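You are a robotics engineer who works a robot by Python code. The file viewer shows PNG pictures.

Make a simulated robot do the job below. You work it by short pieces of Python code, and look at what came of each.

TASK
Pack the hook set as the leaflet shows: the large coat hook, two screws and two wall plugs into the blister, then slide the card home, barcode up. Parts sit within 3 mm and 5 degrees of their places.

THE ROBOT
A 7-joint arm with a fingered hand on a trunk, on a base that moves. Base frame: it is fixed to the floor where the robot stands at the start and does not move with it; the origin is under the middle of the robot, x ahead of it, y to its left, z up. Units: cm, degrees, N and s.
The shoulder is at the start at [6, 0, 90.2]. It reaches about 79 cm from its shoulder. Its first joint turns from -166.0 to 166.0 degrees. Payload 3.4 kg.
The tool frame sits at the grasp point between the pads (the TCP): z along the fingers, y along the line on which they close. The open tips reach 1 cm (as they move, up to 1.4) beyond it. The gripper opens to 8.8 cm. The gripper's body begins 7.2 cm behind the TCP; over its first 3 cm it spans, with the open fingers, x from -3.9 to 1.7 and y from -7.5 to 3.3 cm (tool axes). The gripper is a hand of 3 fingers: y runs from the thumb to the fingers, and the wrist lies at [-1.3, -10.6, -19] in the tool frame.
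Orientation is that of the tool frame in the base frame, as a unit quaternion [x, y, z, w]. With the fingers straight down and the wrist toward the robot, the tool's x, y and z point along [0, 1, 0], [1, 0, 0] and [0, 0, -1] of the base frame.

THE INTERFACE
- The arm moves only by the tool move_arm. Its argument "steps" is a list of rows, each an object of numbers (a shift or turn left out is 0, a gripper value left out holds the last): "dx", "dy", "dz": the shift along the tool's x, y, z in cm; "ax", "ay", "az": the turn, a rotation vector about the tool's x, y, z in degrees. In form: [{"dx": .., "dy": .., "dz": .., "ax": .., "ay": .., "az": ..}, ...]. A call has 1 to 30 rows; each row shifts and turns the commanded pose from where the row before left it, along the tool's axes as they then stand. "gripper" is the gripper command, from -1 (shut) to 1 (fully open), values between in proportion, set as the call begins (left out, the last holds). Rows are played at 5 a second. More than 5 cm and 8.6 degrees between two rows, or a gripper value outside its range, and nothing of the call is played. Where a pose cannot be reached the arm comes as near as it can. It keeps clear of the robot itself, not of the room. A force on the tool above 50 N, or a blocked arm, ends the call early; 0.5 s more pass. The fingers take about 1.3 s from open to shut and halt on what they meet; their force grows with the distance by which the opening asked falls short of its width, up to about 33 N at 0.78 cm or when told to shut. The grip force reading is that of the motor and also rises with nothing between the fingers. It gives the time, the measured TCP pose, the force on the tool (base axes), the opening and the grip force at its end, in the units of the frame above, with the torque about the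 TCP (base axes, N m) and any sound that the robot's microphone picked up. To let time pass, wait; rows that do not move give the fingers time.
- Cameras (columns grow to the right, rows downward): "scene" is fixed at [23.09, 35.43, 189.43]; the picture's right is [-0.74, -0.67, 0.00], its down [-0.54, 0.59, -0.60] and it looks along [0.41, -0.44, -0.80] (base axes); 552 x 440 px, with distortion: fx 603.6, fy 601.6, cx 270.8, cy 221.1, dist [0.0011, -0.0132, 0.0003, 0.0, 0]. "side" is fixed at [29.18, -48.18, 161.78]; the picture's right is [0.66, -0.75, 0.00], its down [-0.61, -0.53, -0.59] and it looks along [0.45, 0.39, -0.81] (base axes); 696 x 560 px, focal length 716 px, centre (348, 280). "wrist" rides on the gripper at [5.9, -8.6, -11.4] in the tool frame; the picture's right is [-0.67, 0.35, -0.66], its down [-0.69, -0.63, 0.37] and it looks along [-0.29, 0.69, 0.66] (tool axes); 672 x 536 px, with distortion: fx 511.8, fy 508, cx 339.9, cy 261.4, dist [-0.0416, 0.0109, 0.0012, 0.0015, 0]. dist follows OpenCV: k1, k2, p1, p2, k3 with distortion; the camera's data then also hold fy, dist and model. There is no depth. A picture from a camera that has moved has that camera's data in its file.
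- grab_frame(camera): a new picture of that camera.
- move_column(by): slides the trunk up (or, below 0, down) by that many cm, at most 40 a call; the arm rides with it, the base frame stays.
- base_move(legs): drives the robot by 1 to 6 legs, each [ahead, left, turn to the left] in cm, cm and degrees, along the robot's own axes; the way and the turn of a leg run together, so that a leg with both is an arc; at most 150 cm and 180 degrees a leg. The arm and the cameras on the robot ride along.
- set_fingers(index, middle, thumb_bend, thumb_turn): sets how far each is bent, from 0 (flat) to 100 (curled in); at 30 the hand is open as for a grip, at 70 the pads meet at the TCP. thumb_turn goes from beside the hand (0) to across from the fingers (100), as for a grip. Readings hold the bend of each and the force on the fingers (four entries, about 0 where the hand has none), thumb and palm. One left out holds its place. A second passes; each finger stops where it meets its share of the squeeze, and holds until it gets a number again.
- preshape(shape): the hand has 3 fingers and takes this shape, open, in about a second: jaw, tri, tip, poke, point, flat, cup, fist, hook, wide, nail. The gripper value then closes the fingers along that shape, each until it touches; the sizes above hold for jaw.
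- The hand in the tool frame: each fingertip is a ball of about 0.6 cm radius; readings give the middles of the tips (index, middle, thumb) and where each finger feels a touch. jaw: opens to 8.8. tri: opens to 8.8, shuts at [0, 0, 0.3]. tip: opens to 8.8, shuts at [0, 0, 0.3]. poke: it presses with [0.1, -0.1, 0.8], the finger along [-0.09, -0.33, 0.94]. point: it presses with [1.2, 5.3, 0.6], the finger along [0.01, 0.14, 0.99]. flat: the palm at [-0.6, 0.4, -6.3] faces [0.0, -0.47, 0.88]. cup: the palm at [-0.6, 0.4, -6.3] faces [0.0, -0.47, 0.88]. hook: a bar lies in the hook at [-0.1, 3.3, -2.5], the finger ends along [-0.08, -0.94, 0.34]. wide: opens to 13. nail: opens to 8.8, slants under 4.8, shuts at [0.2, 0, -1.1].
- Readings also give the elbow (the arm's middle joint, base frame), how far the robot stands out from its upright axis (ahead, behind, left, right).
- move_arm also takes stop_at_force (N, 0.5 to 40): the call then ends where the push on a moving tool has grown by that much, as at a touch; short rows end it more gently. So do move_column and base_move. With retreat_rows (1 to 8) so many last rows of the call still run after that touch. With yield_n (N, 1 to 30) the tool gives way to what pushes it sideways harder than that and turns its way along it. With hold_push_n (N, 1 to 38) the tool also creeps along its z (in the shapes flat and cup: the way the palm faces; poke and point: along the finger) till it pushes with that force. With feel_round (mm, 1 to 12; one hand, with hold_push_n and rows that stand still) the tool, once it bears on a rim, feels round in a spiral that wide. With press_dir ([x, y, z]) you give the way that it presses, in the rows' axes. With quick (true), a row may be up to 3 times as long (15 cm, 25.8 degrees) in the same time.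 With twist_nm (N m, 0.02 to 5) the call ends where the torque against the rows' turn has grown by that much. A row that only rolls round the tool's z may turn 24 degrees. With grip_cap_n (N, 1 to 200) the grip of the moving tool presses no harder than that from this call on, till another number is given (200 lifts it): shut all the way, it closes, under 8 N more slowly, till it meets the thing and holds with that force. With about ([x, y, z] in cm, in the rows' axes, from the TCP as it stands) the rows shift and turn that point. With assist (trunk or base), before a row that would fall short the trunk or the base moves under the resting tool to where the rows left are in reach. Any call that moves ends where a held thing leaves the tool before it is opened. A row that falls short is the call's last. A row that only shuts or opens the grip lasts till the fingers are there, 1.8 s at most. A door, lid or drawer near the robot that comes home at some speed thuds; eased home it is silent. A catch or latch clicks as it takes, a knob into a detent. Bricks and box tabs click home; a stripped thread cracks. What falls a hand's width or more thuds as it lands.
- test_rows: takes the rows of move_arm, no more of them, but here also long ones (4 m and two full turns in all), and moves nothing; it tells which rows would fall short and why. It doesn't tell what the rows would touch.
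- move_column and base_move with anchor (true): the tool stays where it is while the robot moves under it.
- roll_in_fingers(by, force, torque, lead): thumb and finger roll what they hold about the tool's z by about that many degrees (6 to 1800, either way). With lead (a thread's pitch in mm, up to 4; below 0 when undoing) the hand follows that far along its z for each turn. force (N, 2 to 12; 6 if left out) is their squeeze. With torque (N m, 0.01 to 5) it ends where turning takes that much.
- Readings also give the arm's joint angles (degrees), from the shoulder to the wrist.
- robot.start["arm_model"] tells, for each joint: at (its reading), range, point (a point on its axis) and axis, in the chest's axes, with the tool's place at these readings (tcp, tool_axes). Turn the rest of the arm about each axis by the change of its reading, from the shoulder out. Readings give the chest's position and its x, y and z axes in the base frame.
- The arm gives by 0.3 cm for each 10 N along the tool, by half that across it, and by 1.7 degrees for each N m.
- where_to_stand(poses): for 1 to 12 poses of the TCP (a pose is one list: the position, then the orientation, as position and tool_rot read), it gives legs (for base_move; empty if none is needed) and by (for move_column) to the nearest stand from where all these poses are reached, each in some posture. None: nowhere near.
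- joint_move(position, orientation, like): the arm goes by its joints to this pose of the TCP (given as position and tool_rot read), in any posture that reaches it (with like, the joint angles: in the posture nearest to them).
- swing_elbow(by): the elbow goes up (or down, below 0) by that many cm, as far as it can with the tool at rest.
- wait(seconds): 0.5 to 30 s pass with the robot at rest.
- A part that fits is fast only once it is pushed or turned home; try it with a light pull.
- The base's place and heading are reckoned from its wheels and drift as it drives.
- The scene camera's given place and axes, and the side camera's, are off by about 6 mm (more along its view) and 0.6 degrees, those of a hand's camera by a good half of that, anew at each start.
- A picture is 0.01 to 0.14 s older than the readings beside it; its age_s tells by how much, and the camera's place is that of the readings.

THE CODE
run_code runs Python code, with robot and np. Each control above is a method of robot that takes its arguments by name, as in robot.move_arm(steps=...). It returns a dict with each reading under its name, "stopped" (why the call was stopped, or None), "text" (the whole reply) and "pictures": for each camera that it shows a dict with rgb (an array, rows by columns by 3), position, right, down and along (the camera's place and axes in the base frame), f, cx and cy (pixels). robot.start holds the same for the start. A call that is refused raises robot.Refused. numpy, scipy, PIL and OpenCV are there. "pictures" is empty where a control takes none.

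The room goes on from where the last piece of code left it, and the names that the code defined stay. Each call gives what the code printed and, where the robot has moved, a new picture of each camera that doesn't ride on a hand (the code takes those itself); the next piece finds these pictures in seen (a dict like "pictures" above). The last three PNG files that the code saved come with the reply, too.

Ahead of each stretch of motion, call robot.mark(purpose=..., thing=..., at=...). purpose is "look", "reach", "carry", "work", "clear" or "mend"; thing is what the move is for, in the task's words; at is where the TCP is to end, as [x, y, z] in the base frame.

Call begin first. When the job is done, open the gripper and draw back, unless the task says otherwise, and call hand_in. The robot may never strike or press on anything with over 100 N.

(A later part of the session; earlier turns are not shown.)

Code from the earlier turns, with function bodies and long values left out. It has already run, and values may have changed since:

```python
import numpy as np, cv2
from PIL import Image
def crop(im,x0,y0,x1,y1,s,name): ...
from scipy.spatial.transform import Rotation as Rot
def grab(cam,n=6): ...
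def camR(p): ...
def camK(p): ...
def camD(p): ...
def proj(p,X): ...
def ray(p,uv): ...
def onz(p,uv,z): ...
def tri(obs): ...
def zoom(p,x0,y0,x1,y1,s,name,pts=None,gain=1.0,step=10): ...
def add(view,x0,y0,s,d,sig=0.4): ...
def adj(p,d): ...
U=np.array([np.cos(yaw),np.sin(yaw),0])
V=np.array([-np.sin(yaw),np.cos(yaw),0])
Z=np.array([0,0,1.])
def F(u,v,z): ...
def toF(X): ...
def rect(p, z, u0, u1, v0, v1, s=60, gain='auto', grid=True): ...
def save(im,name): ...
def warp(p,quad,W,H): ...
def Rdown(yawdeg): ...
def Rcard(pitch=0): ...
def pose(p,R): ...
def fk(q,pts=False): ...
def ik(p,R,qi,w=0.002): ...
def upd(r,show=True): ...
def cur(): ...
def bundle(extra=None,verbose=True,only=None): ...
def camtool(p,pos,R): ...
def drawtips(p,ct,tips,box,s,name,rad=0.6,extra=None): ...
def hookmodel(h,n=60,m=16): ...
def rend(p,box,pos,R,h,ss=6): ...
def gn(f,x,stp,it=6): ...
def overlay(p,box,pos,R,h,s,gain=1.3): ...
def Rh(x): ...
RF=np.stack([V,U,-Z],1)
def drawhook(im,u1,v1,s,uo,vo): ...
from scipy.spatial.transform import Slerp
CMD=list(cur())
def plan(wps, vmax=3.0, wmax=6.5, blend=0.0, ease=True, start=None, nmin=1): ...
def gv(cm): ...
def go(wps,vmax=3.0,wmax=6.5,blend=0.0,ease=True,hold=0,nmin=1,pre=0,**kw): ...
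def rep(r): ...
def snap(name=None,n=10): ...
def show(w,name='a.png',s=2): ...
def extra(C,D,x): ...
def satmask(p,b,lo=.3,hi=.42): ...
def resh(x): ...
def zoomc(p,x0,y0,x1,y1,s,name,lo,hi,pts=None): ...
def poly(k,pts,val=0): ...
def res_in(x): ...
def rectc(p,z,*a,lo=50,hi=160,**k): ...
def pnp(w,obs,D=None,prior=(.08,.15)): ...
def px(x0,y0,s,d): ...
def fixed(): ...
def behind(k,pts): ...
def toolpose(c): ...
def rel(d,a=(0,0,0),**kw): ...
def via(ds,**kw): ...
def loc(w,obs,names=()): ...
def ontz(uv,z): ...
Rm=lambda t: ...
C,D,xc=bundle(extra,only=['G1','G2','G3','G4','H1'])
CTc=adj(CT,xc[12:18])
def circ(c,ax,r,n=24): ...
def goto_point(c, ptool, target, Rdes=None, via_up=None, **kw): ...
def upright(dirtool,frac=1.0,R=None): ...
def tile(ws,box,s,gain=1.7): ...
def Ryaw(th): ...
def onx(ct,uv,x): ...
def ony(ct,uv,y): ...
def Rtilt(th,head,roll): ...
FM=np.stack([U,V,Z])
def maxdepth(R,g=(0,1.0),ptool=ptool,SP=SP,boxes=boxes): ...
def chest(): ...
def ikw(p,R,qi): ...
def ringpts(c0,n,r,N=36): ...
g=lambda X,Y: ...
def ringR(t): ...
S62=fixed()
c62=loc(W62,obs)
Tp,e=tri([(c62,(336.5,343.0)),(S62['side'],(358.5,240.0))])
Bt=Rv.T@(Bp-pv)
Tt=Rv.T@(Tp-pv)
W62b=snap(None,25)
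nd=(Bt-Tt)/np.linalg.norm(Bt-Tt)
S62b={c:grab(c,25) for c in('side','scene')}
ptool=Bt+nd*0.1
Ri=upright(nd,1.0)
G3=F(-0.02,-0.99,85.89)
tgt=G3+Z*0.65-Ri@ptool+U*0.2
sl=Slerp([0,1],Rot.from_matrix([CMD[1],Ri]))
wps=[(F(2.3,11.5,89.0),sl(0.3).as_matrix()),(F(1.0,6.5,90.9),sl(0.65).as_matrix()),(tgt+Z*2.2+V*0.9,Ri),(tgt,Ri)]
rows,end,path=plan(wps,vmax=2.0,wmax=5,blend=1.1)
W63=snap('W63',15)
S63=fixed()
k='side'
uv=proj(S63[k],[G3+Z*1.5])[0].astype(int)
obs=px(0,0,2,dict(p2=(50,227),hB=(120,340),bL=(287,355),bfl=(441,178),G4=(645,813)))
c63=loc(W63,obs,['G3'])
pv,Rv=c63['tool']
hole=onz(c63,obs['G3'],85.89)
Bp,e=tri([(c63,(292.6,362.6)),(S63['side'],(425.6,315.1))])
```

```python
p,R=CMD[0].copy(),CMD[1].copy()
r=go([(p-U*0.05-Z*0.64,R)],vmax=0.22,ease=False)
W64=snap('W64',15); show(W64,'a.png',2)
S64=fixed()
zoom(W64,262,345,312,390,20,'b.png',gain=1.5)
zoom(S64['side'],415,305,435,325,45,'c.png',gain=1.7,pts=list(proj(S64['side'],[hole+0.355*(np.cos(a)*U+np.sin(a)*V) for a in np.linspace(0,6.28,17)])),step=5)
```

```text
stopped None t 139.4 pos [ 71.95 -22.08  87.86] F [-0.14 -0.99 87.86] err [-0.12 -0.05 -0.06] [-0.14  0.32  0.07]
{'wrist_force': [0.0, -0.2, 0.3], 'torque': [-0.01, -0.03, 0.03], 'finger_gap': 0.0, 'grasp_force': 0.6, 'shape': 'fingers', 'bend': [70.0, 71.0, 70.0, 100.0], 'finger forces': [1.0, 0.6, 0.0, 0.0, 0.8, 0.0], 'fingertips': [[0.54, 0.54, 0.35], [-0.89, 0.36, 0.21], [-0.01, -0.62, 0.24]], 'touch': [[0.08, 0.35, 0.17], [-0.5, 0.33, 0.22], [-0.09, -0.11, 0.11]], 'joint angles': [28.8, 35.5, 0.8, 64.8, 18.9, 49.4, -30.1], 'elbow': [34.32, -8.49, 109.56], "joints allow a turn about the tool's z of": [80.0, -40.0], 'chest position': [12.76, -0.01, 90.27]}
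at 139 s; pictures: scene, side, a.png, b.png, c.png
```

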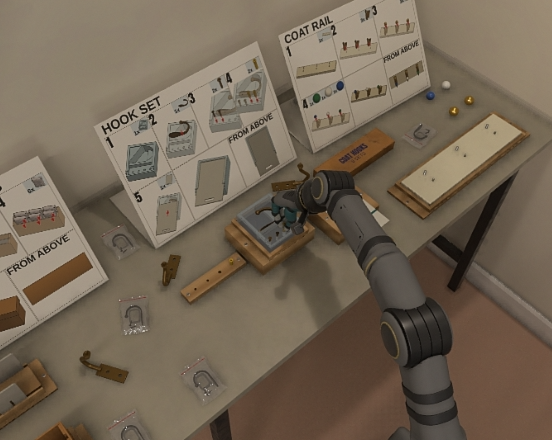

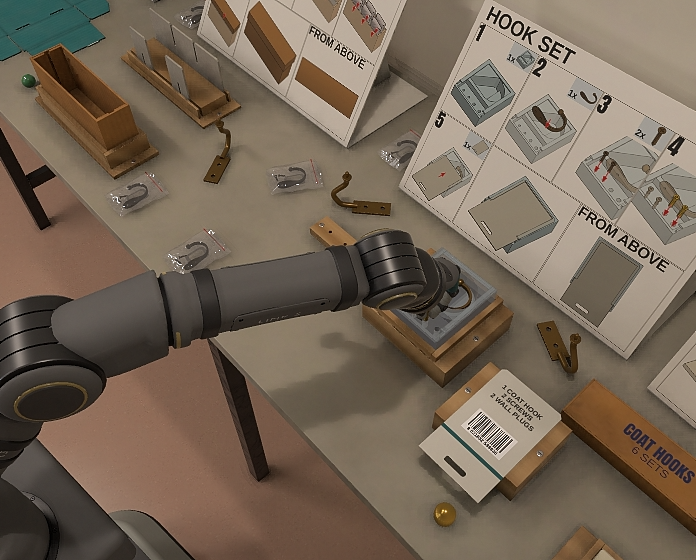

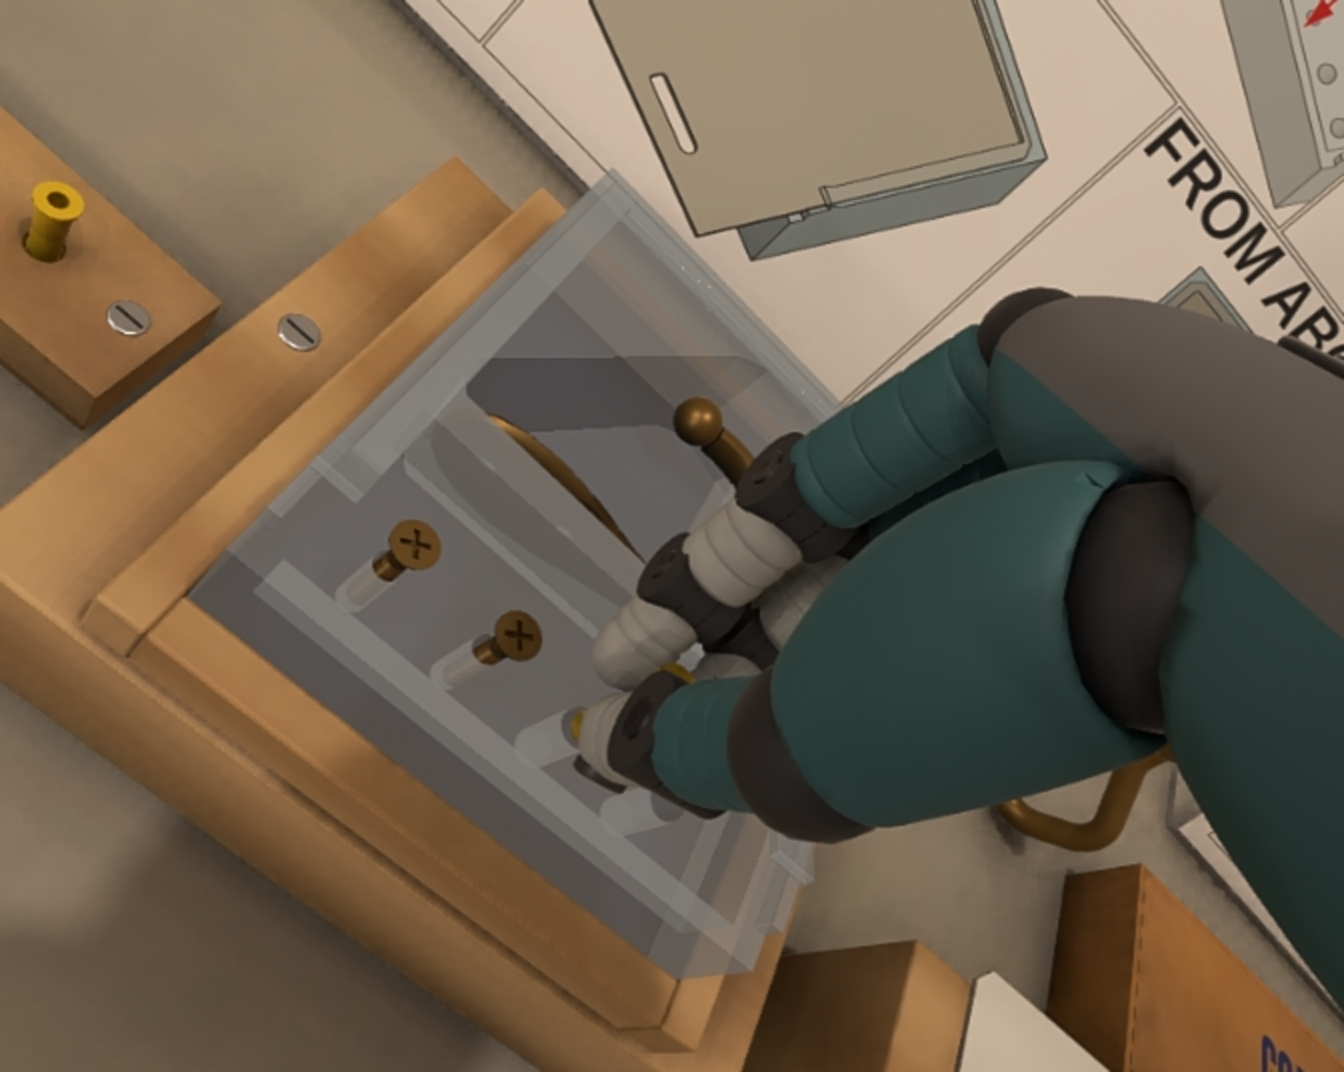

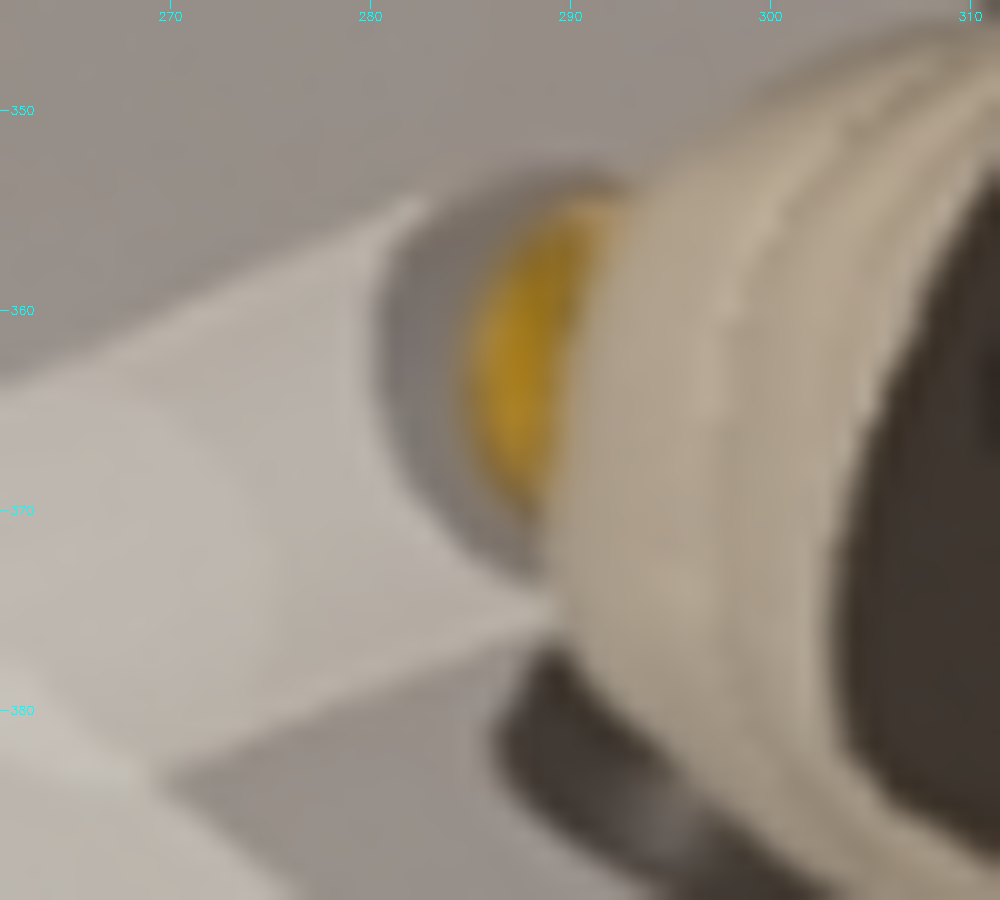

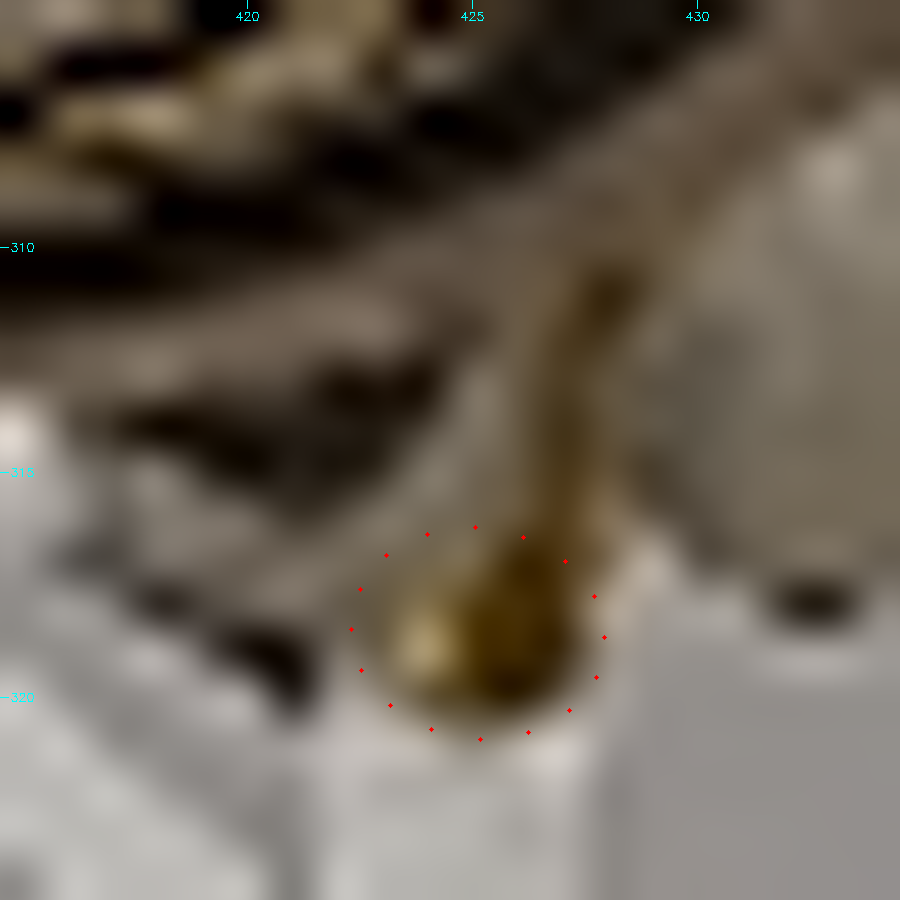

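```python
p,R=CMD[0].copy(),CMD[1].copy()
r=go([(p-Z*0.5,R)],vmax=0.17,ease=False,stop_at_force=2.5)
W65=snap('W65',6); zoom(W65,250,320,350,410,10,'a.png',gain=1.5)
```

```text
stopped None t 140.5 pos [ 72.07 -22.04  87.32] F [-3.000e-02 -9.400e-01  8.732e+01] err [-0.   -0.01 -0.1 ] [-0.14  0.32  0.07]
{'wrist_force': [-1.0, 0.4, 0.1], 'torque': [0.01, -0.01, 0.02], 'finger_gap': 0.0, 'grasp_force': 1.8, 'shape': 'fingers', 'bend': [70.0, 71.0, 70.0, 100.0], 'finger forces': [0.9, 0.7, 0.0, 0.1, 0.9, 0.0], 'fingertips': [[0.54, 0.54, 0.35], [-0.89, 0.36, 0.21], [-0.01, -0.62, 0.24]], 'touch': [[0.12, 0.43, 0.19], [-0.59, 0.32, 0.1], [-0.09, -0.09, 0.18]], 'joint angles': [28.7, 35.9, 0.9, 65.2, 18.9, 48.6, -30.2], 'elbow': [34.57, -8.72, 109.39], "joints allow a turn about the tool's z of": [80.0, -40.0], 'chest position': [12.76, -0.01, 90.27]}
at 140 s; pictures: scene, side, a.png
```

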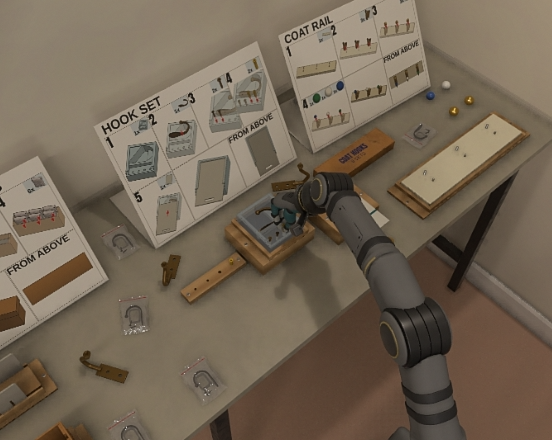

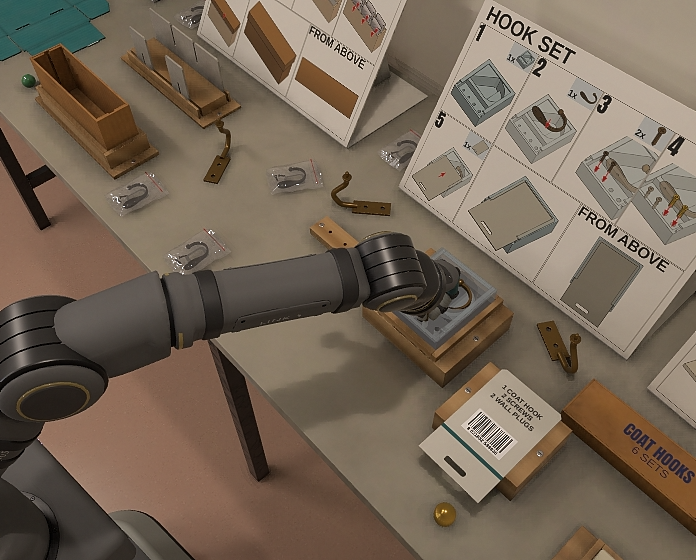

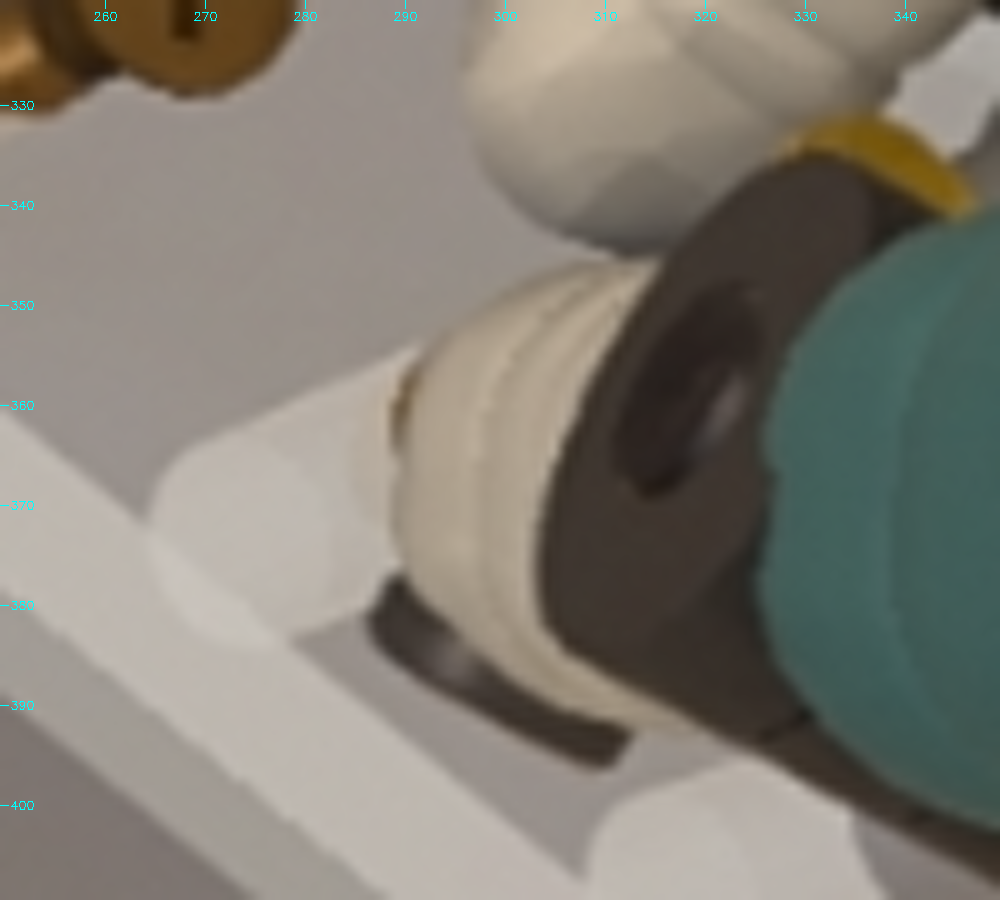

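```python
robot.mark(purpose='clear',thing='first wall plug',at=[float(x) for x in F(0,-1,90).round(2)])
r=upd(robot.move_arm(steps=[{'dx':0}]*2,gripper=gv(0.62)),show=False); rep(r)
W66=snap('W66',8); zoom(W66,250,310,360,410,9,'a.png',gain=1.5)
S66=fixed()
ims=[]
for k in S66:
    uv=proj(S66[k],[G3+Z*1.0])[0].astype(int)
    zoom(S66[k],uv[0]-18,uv[1]-18,uv[0]+18,uv[1]+18,18,'t.png',gain=1.6,pts=proj(S66[k],[G3,G3+Z*0.97]),step=10); ims.append(np.array(Image.open('t.png')))
save(np.hstack(ims),'t.png')
```

```text
stopped None t 141.4 pos [ 72.08 -22.04  87.34] F [-2.000e-02 -9.400e-01  8.734e+01] err [ 0.01 -0.01 -0.08] [-0.15  0.16 -0.02]
{'wrist_force': [-0.5, 0.3, 0.4], 'mean force': [-0.14, 0.01, 0.34], 'torque': [-0.02, -0.01, -0.02], 'finger_gap': 0.59, 'grasp_force': 0.1, 'shape': 'tri', 'bend': [68.0, 70.0, 69.0, 100.0], 'finger forces': [0.0, 0.8, 0.1, 0.0, 0.8, 0.0], 'fingertips': [[0.47, 0.94, 0.31], [-0.89, 0.69, 0.22], [-0.01, -0.84, 0.25]], 'touch': [None, [-1.03, 1.8, 0.2], [0.2, -1.64, 0.52]], 'joint angles': [28.7, 35.9, 0.9, 65.2, 18.9, 48.6, -30.2], 'elbow': [34.57, -8.72, 109.39], "joints allow a turn about the tool's z of": [80.0, -40.0], 'chest position': [12.76, -0.01, 90.27]}
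at 142 s; pictures: scene, side, a.png, t.png
```

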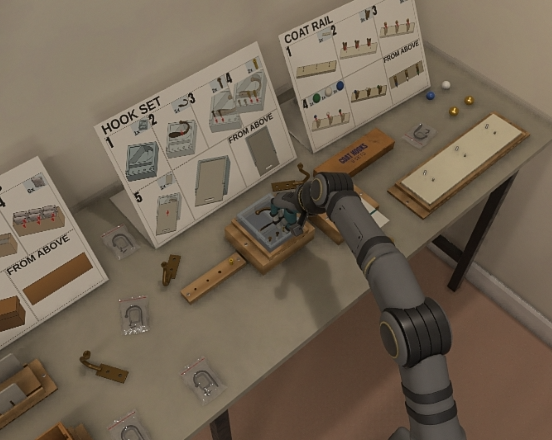

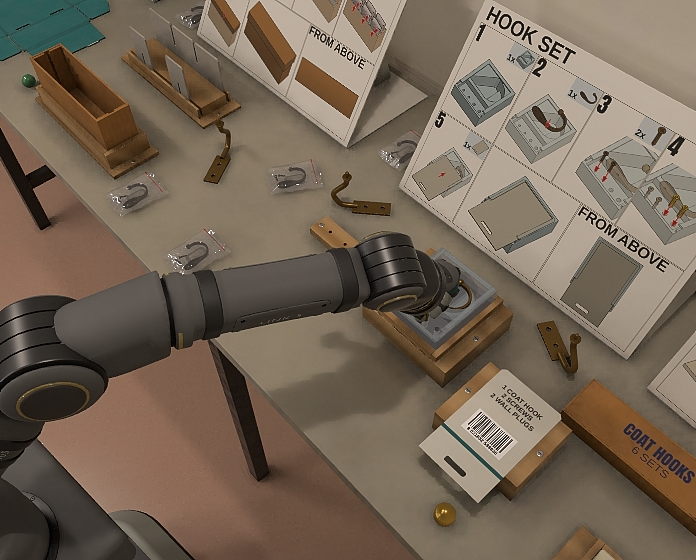

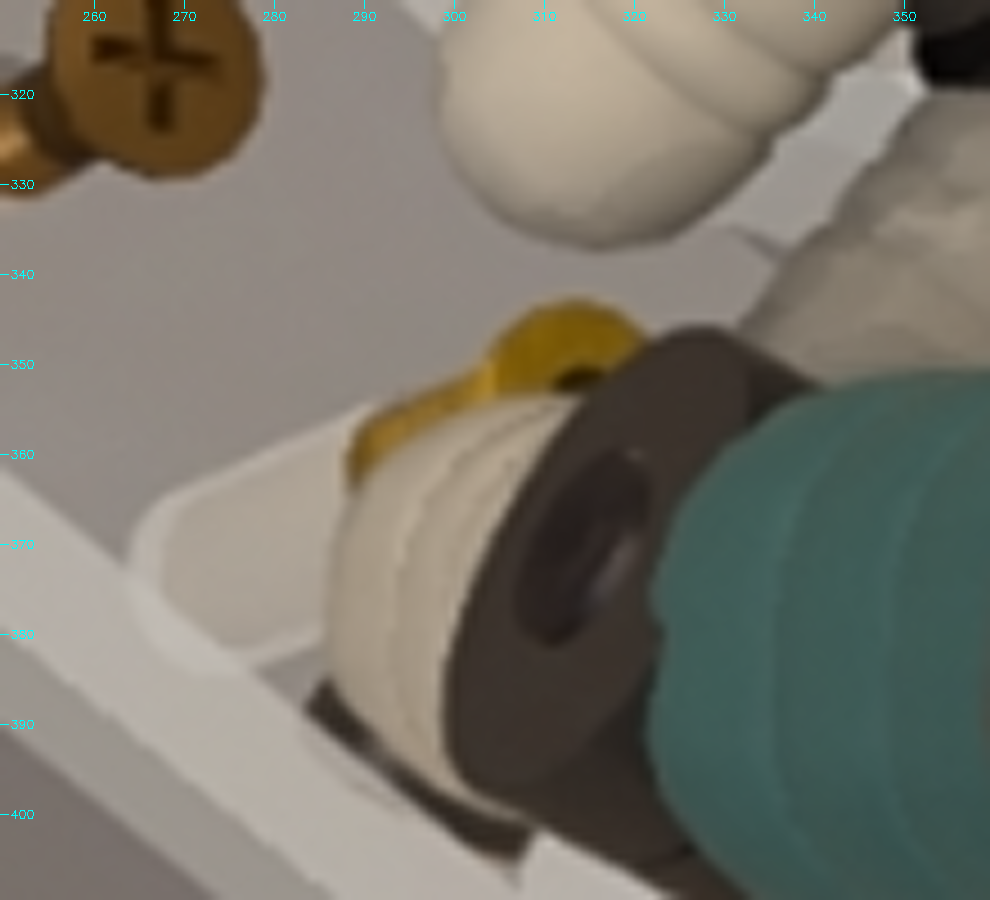

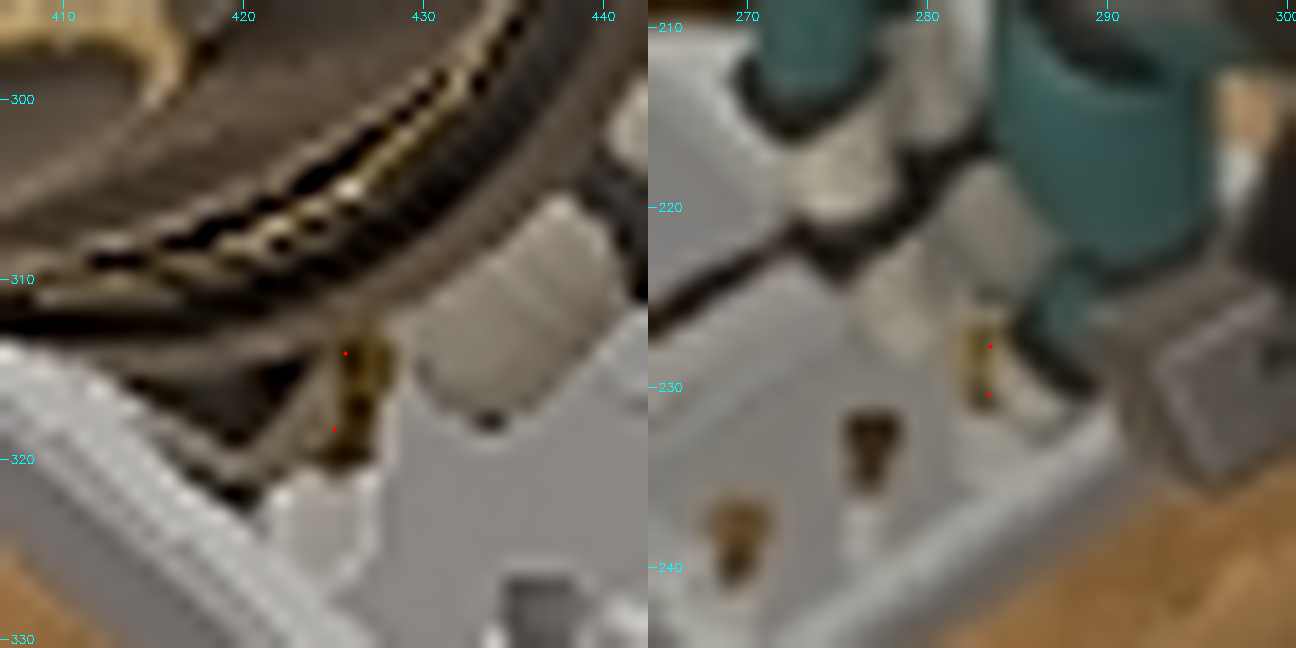

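```python
p,R=CMD[0].copy(),CMD[1].copy()
r=go([(p+Z*0.45+U*0.22,R),(p+Z*1.3+U*0.25,R)],vmax=0.35,ease=False)
W67=snap('W67',6); show(W67,'b.png',2)
robot.mark(purpose='reach',thing='second wall plug',at=[float(x) for x in F(2.89,11.35,82.8).round(2)])
hov=F(2.89+0.05,11.35,84.3)
sl=Slerp([0,1],Rot.from_matrix([R,RF]))
wps=[(F(0.5,0.6,89.7),sl(0.15).as_matrix()),(F(1.5,6.5,89.7),sl(0.55).as_matrix()),(hov+Z*3.0-V*0.7,RF),(hov,RF)]
r=go(wps,vmax=2.4,wmax=6,blend=1.0,gripper=gv(1.15))
W68=snap('W68',10); show(W68,'a.png',2)
```

```text
stopped None t 142.7 pos [ 72.23 -21.91  88.57] F [ 0.12 -0.8  88.57] err [-0.09  0.14 -0.15] [-0.14  0.32  0.07]
{'wrist_force': [-0.1, 0.4, 0.1], 'torque': [-0.02, -0.02, 0.0], 'finger_gap': 0.57, 'grasp_force': 0.0, 'shape': 'tri', 'bend': [68.0, 68.0, 68.0, 100.0], 'finger forces': [0.1, 0.0, 0.0, 0.0, 0.1, 0.0], 'fingertips': [[0.64, 0.82, 0.39], [-0.72, 0.92, 0.37], [-0.09, -0.98, 0.3]], 'joint angles': [28.4, 36.2, 0.6, 62.4, 18.4, 51.0, -29.2], 'elbow': [34.8, -8.79, 109.21], "joints allow a turn about the tool's z of": [80.0, -30.0], 'chest position': [12.76, -0.01, 90.27]}
stopped None t 144.7 pos [ 76.15 -10.13  84.24] F [ 2.81 11.32 84.24] err [-0.14 -0.01 -0.06] [ 0.01  0.16 -0.1 ]
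{'wrist_force': [0.3, -0.8, -0.1], 'torque': [-0.01, 0.0, 0.01], 'finger_gap': 1.08, 'grasp_force': 0.0, 'shape': 'tri', 'bend': [65.0, 65.0, 65.0, 100.0], 'finger forces': [0.0, 0.0, 0.0, 0.0, 0.0, 0.0], 'fingertips': [[0.7, 1.15, 0.29], [-0.66, 1.09, 0.23], [-0.02, -1.25, 0.3]], 'joint angles': [10.8, 33.7, -2.4, 74.9, 9.2, 35.0, -12.3], 'elbow': [35.7, -3.15, 109.81], "joints allow a turn about the tool's z of": [80.0, -60.0], 'chest position': [12.76, 0.01, 90.27]}
at 145 s; pictures: scene, side, b.png, a.png
```

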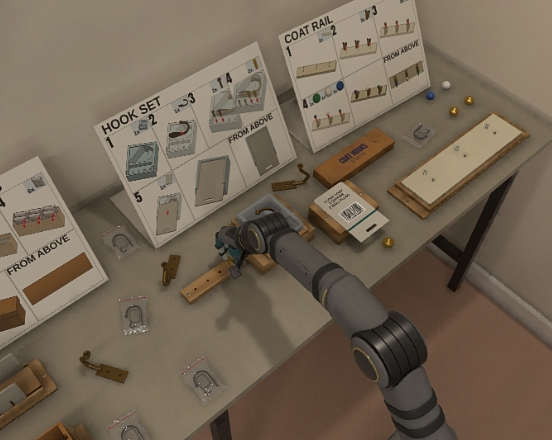

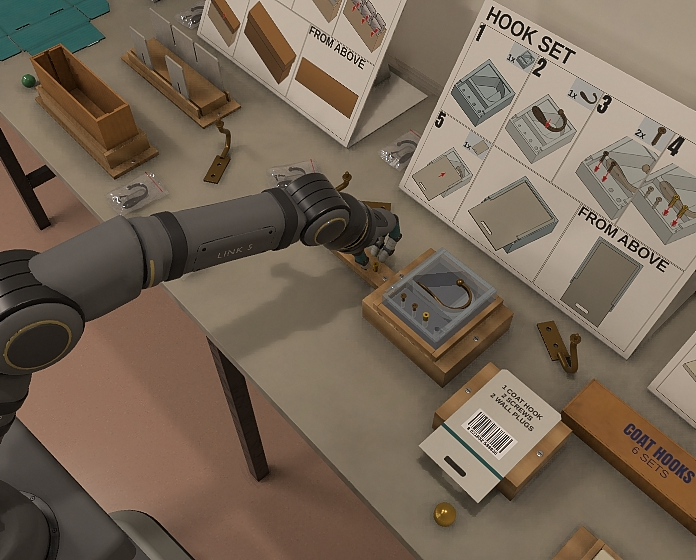

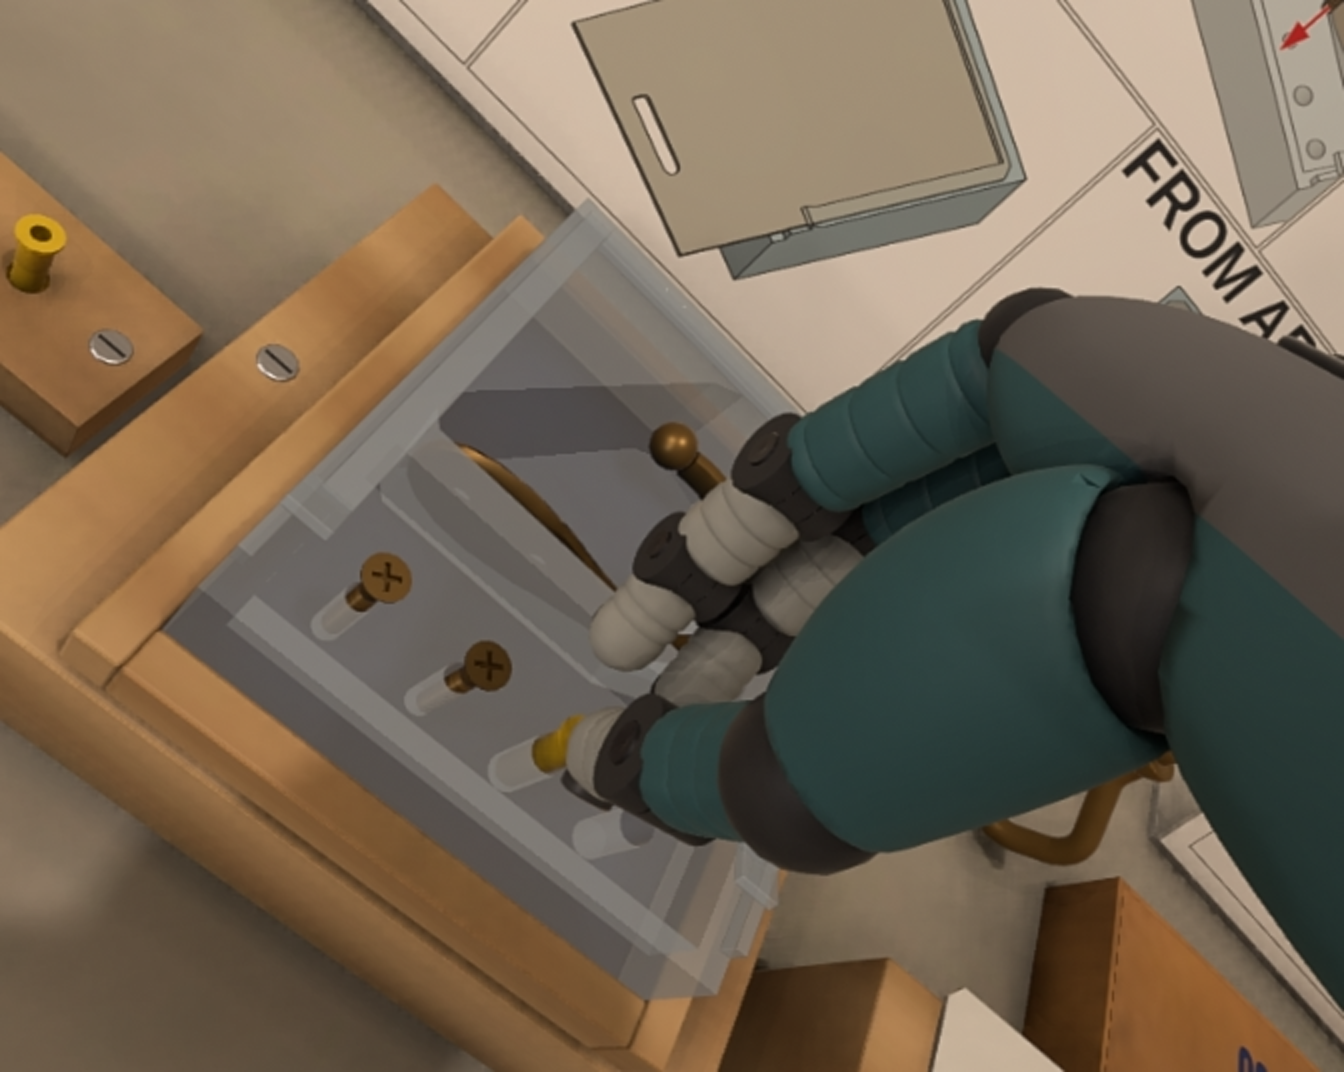

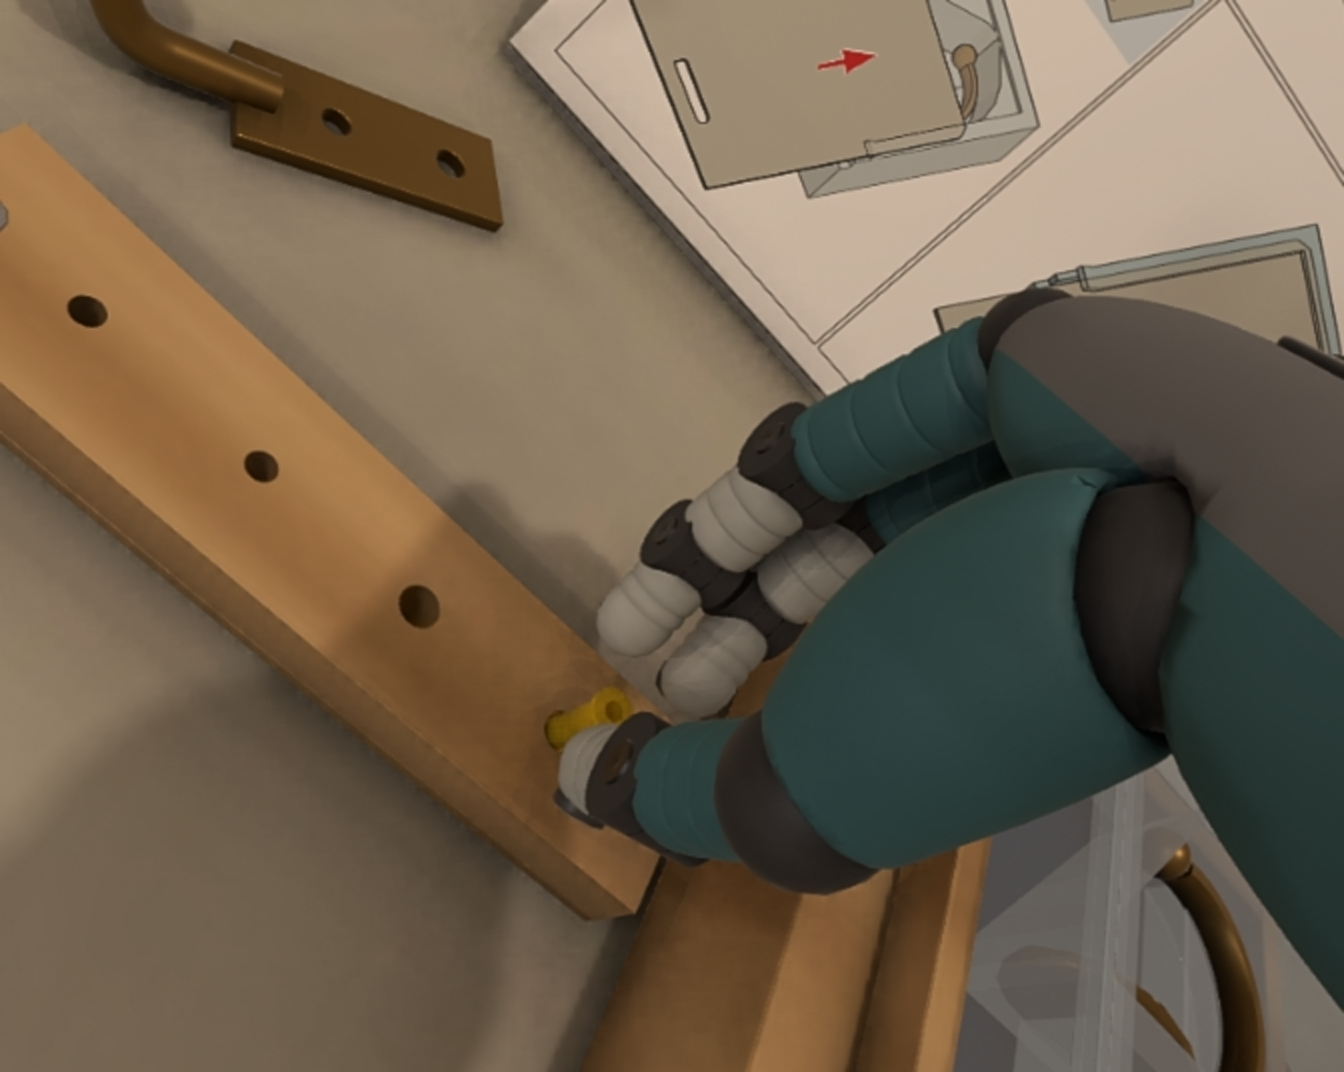

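```python
obs=px(0,0,2,dict(hfl=(24,123),q1=(87,311),q2=(261,466),h1=(419,606),p2=(613,708),hnr=(635,913)))
c68=loc(W68,obs,['p2']); pv,Rv=c68['tool']
G4=F(-0.05,-3.01,85.89)
for yaw in(28,35,42):
  for tl in(0,4):
    Rg=Rot.from_rotvec(-U*np.radians(tl)).as_matrix()@Ryaw(yaw)
    wps=[(F(2.3,8.5,89.5),RF),(G4+Z*4.5,Rg),(G4+Z*1.4,Rg)]
    rows,end,path=plan(wps,vmax=2.4,wmax=7,blend=1.0)
    t=robot.test_rows(steps=rows); print(yaw,tl,(FM@Rg[:,2]).round(2),t['text'][:200].split('fingertips')[0])
    q,e=ikw(G4+Z*1.4,Rg,np.array([28.7,35.9,0.9,65.2,18.9,48.6,-30.2])); print(q.round(0),round(e,2))
```

```text
pnp [-0.1  -0.04 -0.01  0.06 -0.03 -0.03] [ 0.5  0.3 -0.5 -0.2 -0.1 -0.1 -0.  -0.5 -0.1  1.4  0.3 -0.1]
vision tool [ 2.67 11.34 84.33] [0.26 0.07 0.05] read [ 2.81 11.32 84.24]
   p2 [-0.19  0.4   1.35]
28 0 [ 0.  0. -1.] every row is in reach

[ 39.  47.  11.  48.  24.  64. -62.] 0.0
28 4 [ 0.   -0.07 -1.  ] every row is in reach

[ 37.  45.  10.  51.  22.  62. -62.] 0.0
35 0 [ 0.  0. -1.] every row is in reach

[ 39.  52.  12.  40.  24.  72. -66.] 0.0
35 4 [ 0.   -0.07 -1.  ] every row is in reach

[ 38.  49.  11.  44.  22.  69. -67.] 0.0
42 0 [ 0.  0. -1.] would fall short: row 10 (row 10: the arm is stretched; short by 0.5 cm and 2.0 degrees; another posture of the arm reaches the last pose; with assist the robot looks for a place from which the rows a
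[ 37.  61.  12.  24.  24.  82. -70.] 0.01
42 4 [ 0.   -0.07 -1.  ] every row is in reach

[ 37.  56.  11.  32.  22.  77. -71.] 0.0
at 145 s; pictures: scene, side
```

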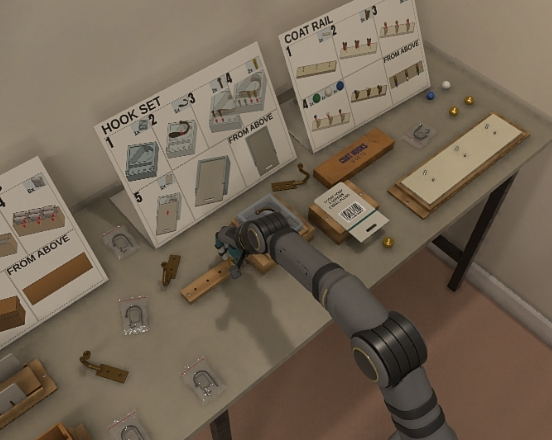

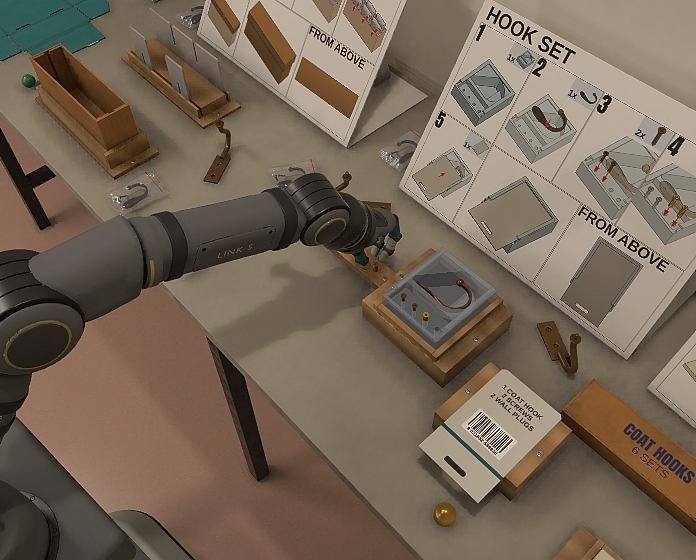

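```python
p,R=CMD[0].copy(),CMD[1].copy()
r=go([(p+R@np.array([0.02,0.13,0.5]),R),(p+R@np.array([0.03,0.14,1.56]),R)],vmax=0.45,stop_at_force=3)
r=upd(robot.set_fingers(index=70.7,middle=70.1,thumb_bend=70.8),show=False); rep(r); print(ringR(r['fingertips']))
W69=snap('W69',8); zoom(W69,250,270,390,420,6,'b.png',gain=1.5); show(W69,'a.png',2)
S69=fixed(); H2=F(3.06,11.15,81.62)
k='side'; uv=proj(S69[k],[H2+Z])[0].astype(int)
zoom(S69[k],uv[0]-20,uv[1]-22,uv[0]+20,uv[1]+18,22,k+'.png',gain=1.7,pts=proj(S69[k],[H2,H2+Z*1.36]),step=5)
```

```text
stopped None t 146.2 pos [ 76.3  -10.19  82.74] F [ 2.96 11.28 82.74] err [-0.13 -0.09  0.  ] [-0.   0.  -0.1]
{'wrist_force': [1.1, -1.0, -0.3], 'torque': [-0.01, -0.01, 0.01], 'finger_gap': 1.08, 'grasp_force': 0.1, 'shape': 'tri', 'bend': [65.0, 65.0, 65.0, 100.0], 'finger forces': [0.0, 0.1, 0.0, 0.1, 0.1, 0.0], 'fingertips': [[0.7, 1.15, 0.29], [-0.66, 1.09, 0.23], [-0.02, -1.25, 0.3]], 'joint angles': [10.9, 35.3, -2.1, 75.3, 9.5, 33.1, -12.7], 'elbow': [36.24, -3.4, 109.69], "joints allow a turn about the tool's z of": [80.0, -60.0], 'chest position': [12.76, 0.01, 90.27]}
stopped None t 147.6 pos [ 76.29 -10.16  82.72] F [ 2.95 11.31 82.72] err [-0.14 -0.06 -0.02] [-0.   0.  -0.1]
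{'wrist_force': [0.0, 0.1, 0.2], 'mean force': [0.02, -0.17, 0.01], 'torque': [0.01, 0.0, 0.04], 'finger_gap': 0.17, 'grasp_force': 0.1, 'shape': 'fingers', 'bend': [68.0, 68.0, 70.0, 100.0], 'finger forces': [0.0, 0.1, 0.1, 0.1, 0.1, 0.0], 'fingertips': [[0.52, 0.85, 0.23], [-0.9, 0.82, 0.3], [-0.02, -0.85, 0.27]], 'joint angles': [10.9, 35.2, -2.2, 75.4, 9.5, 33.0, -12.7], 'elbow': [36.24, -3.4, 109.69], 'chest position': [12.76, 0.01, 90.27]}
0.997220678811954
at 148 s; pictures: scene, side, b.png, a.png, side.png
```

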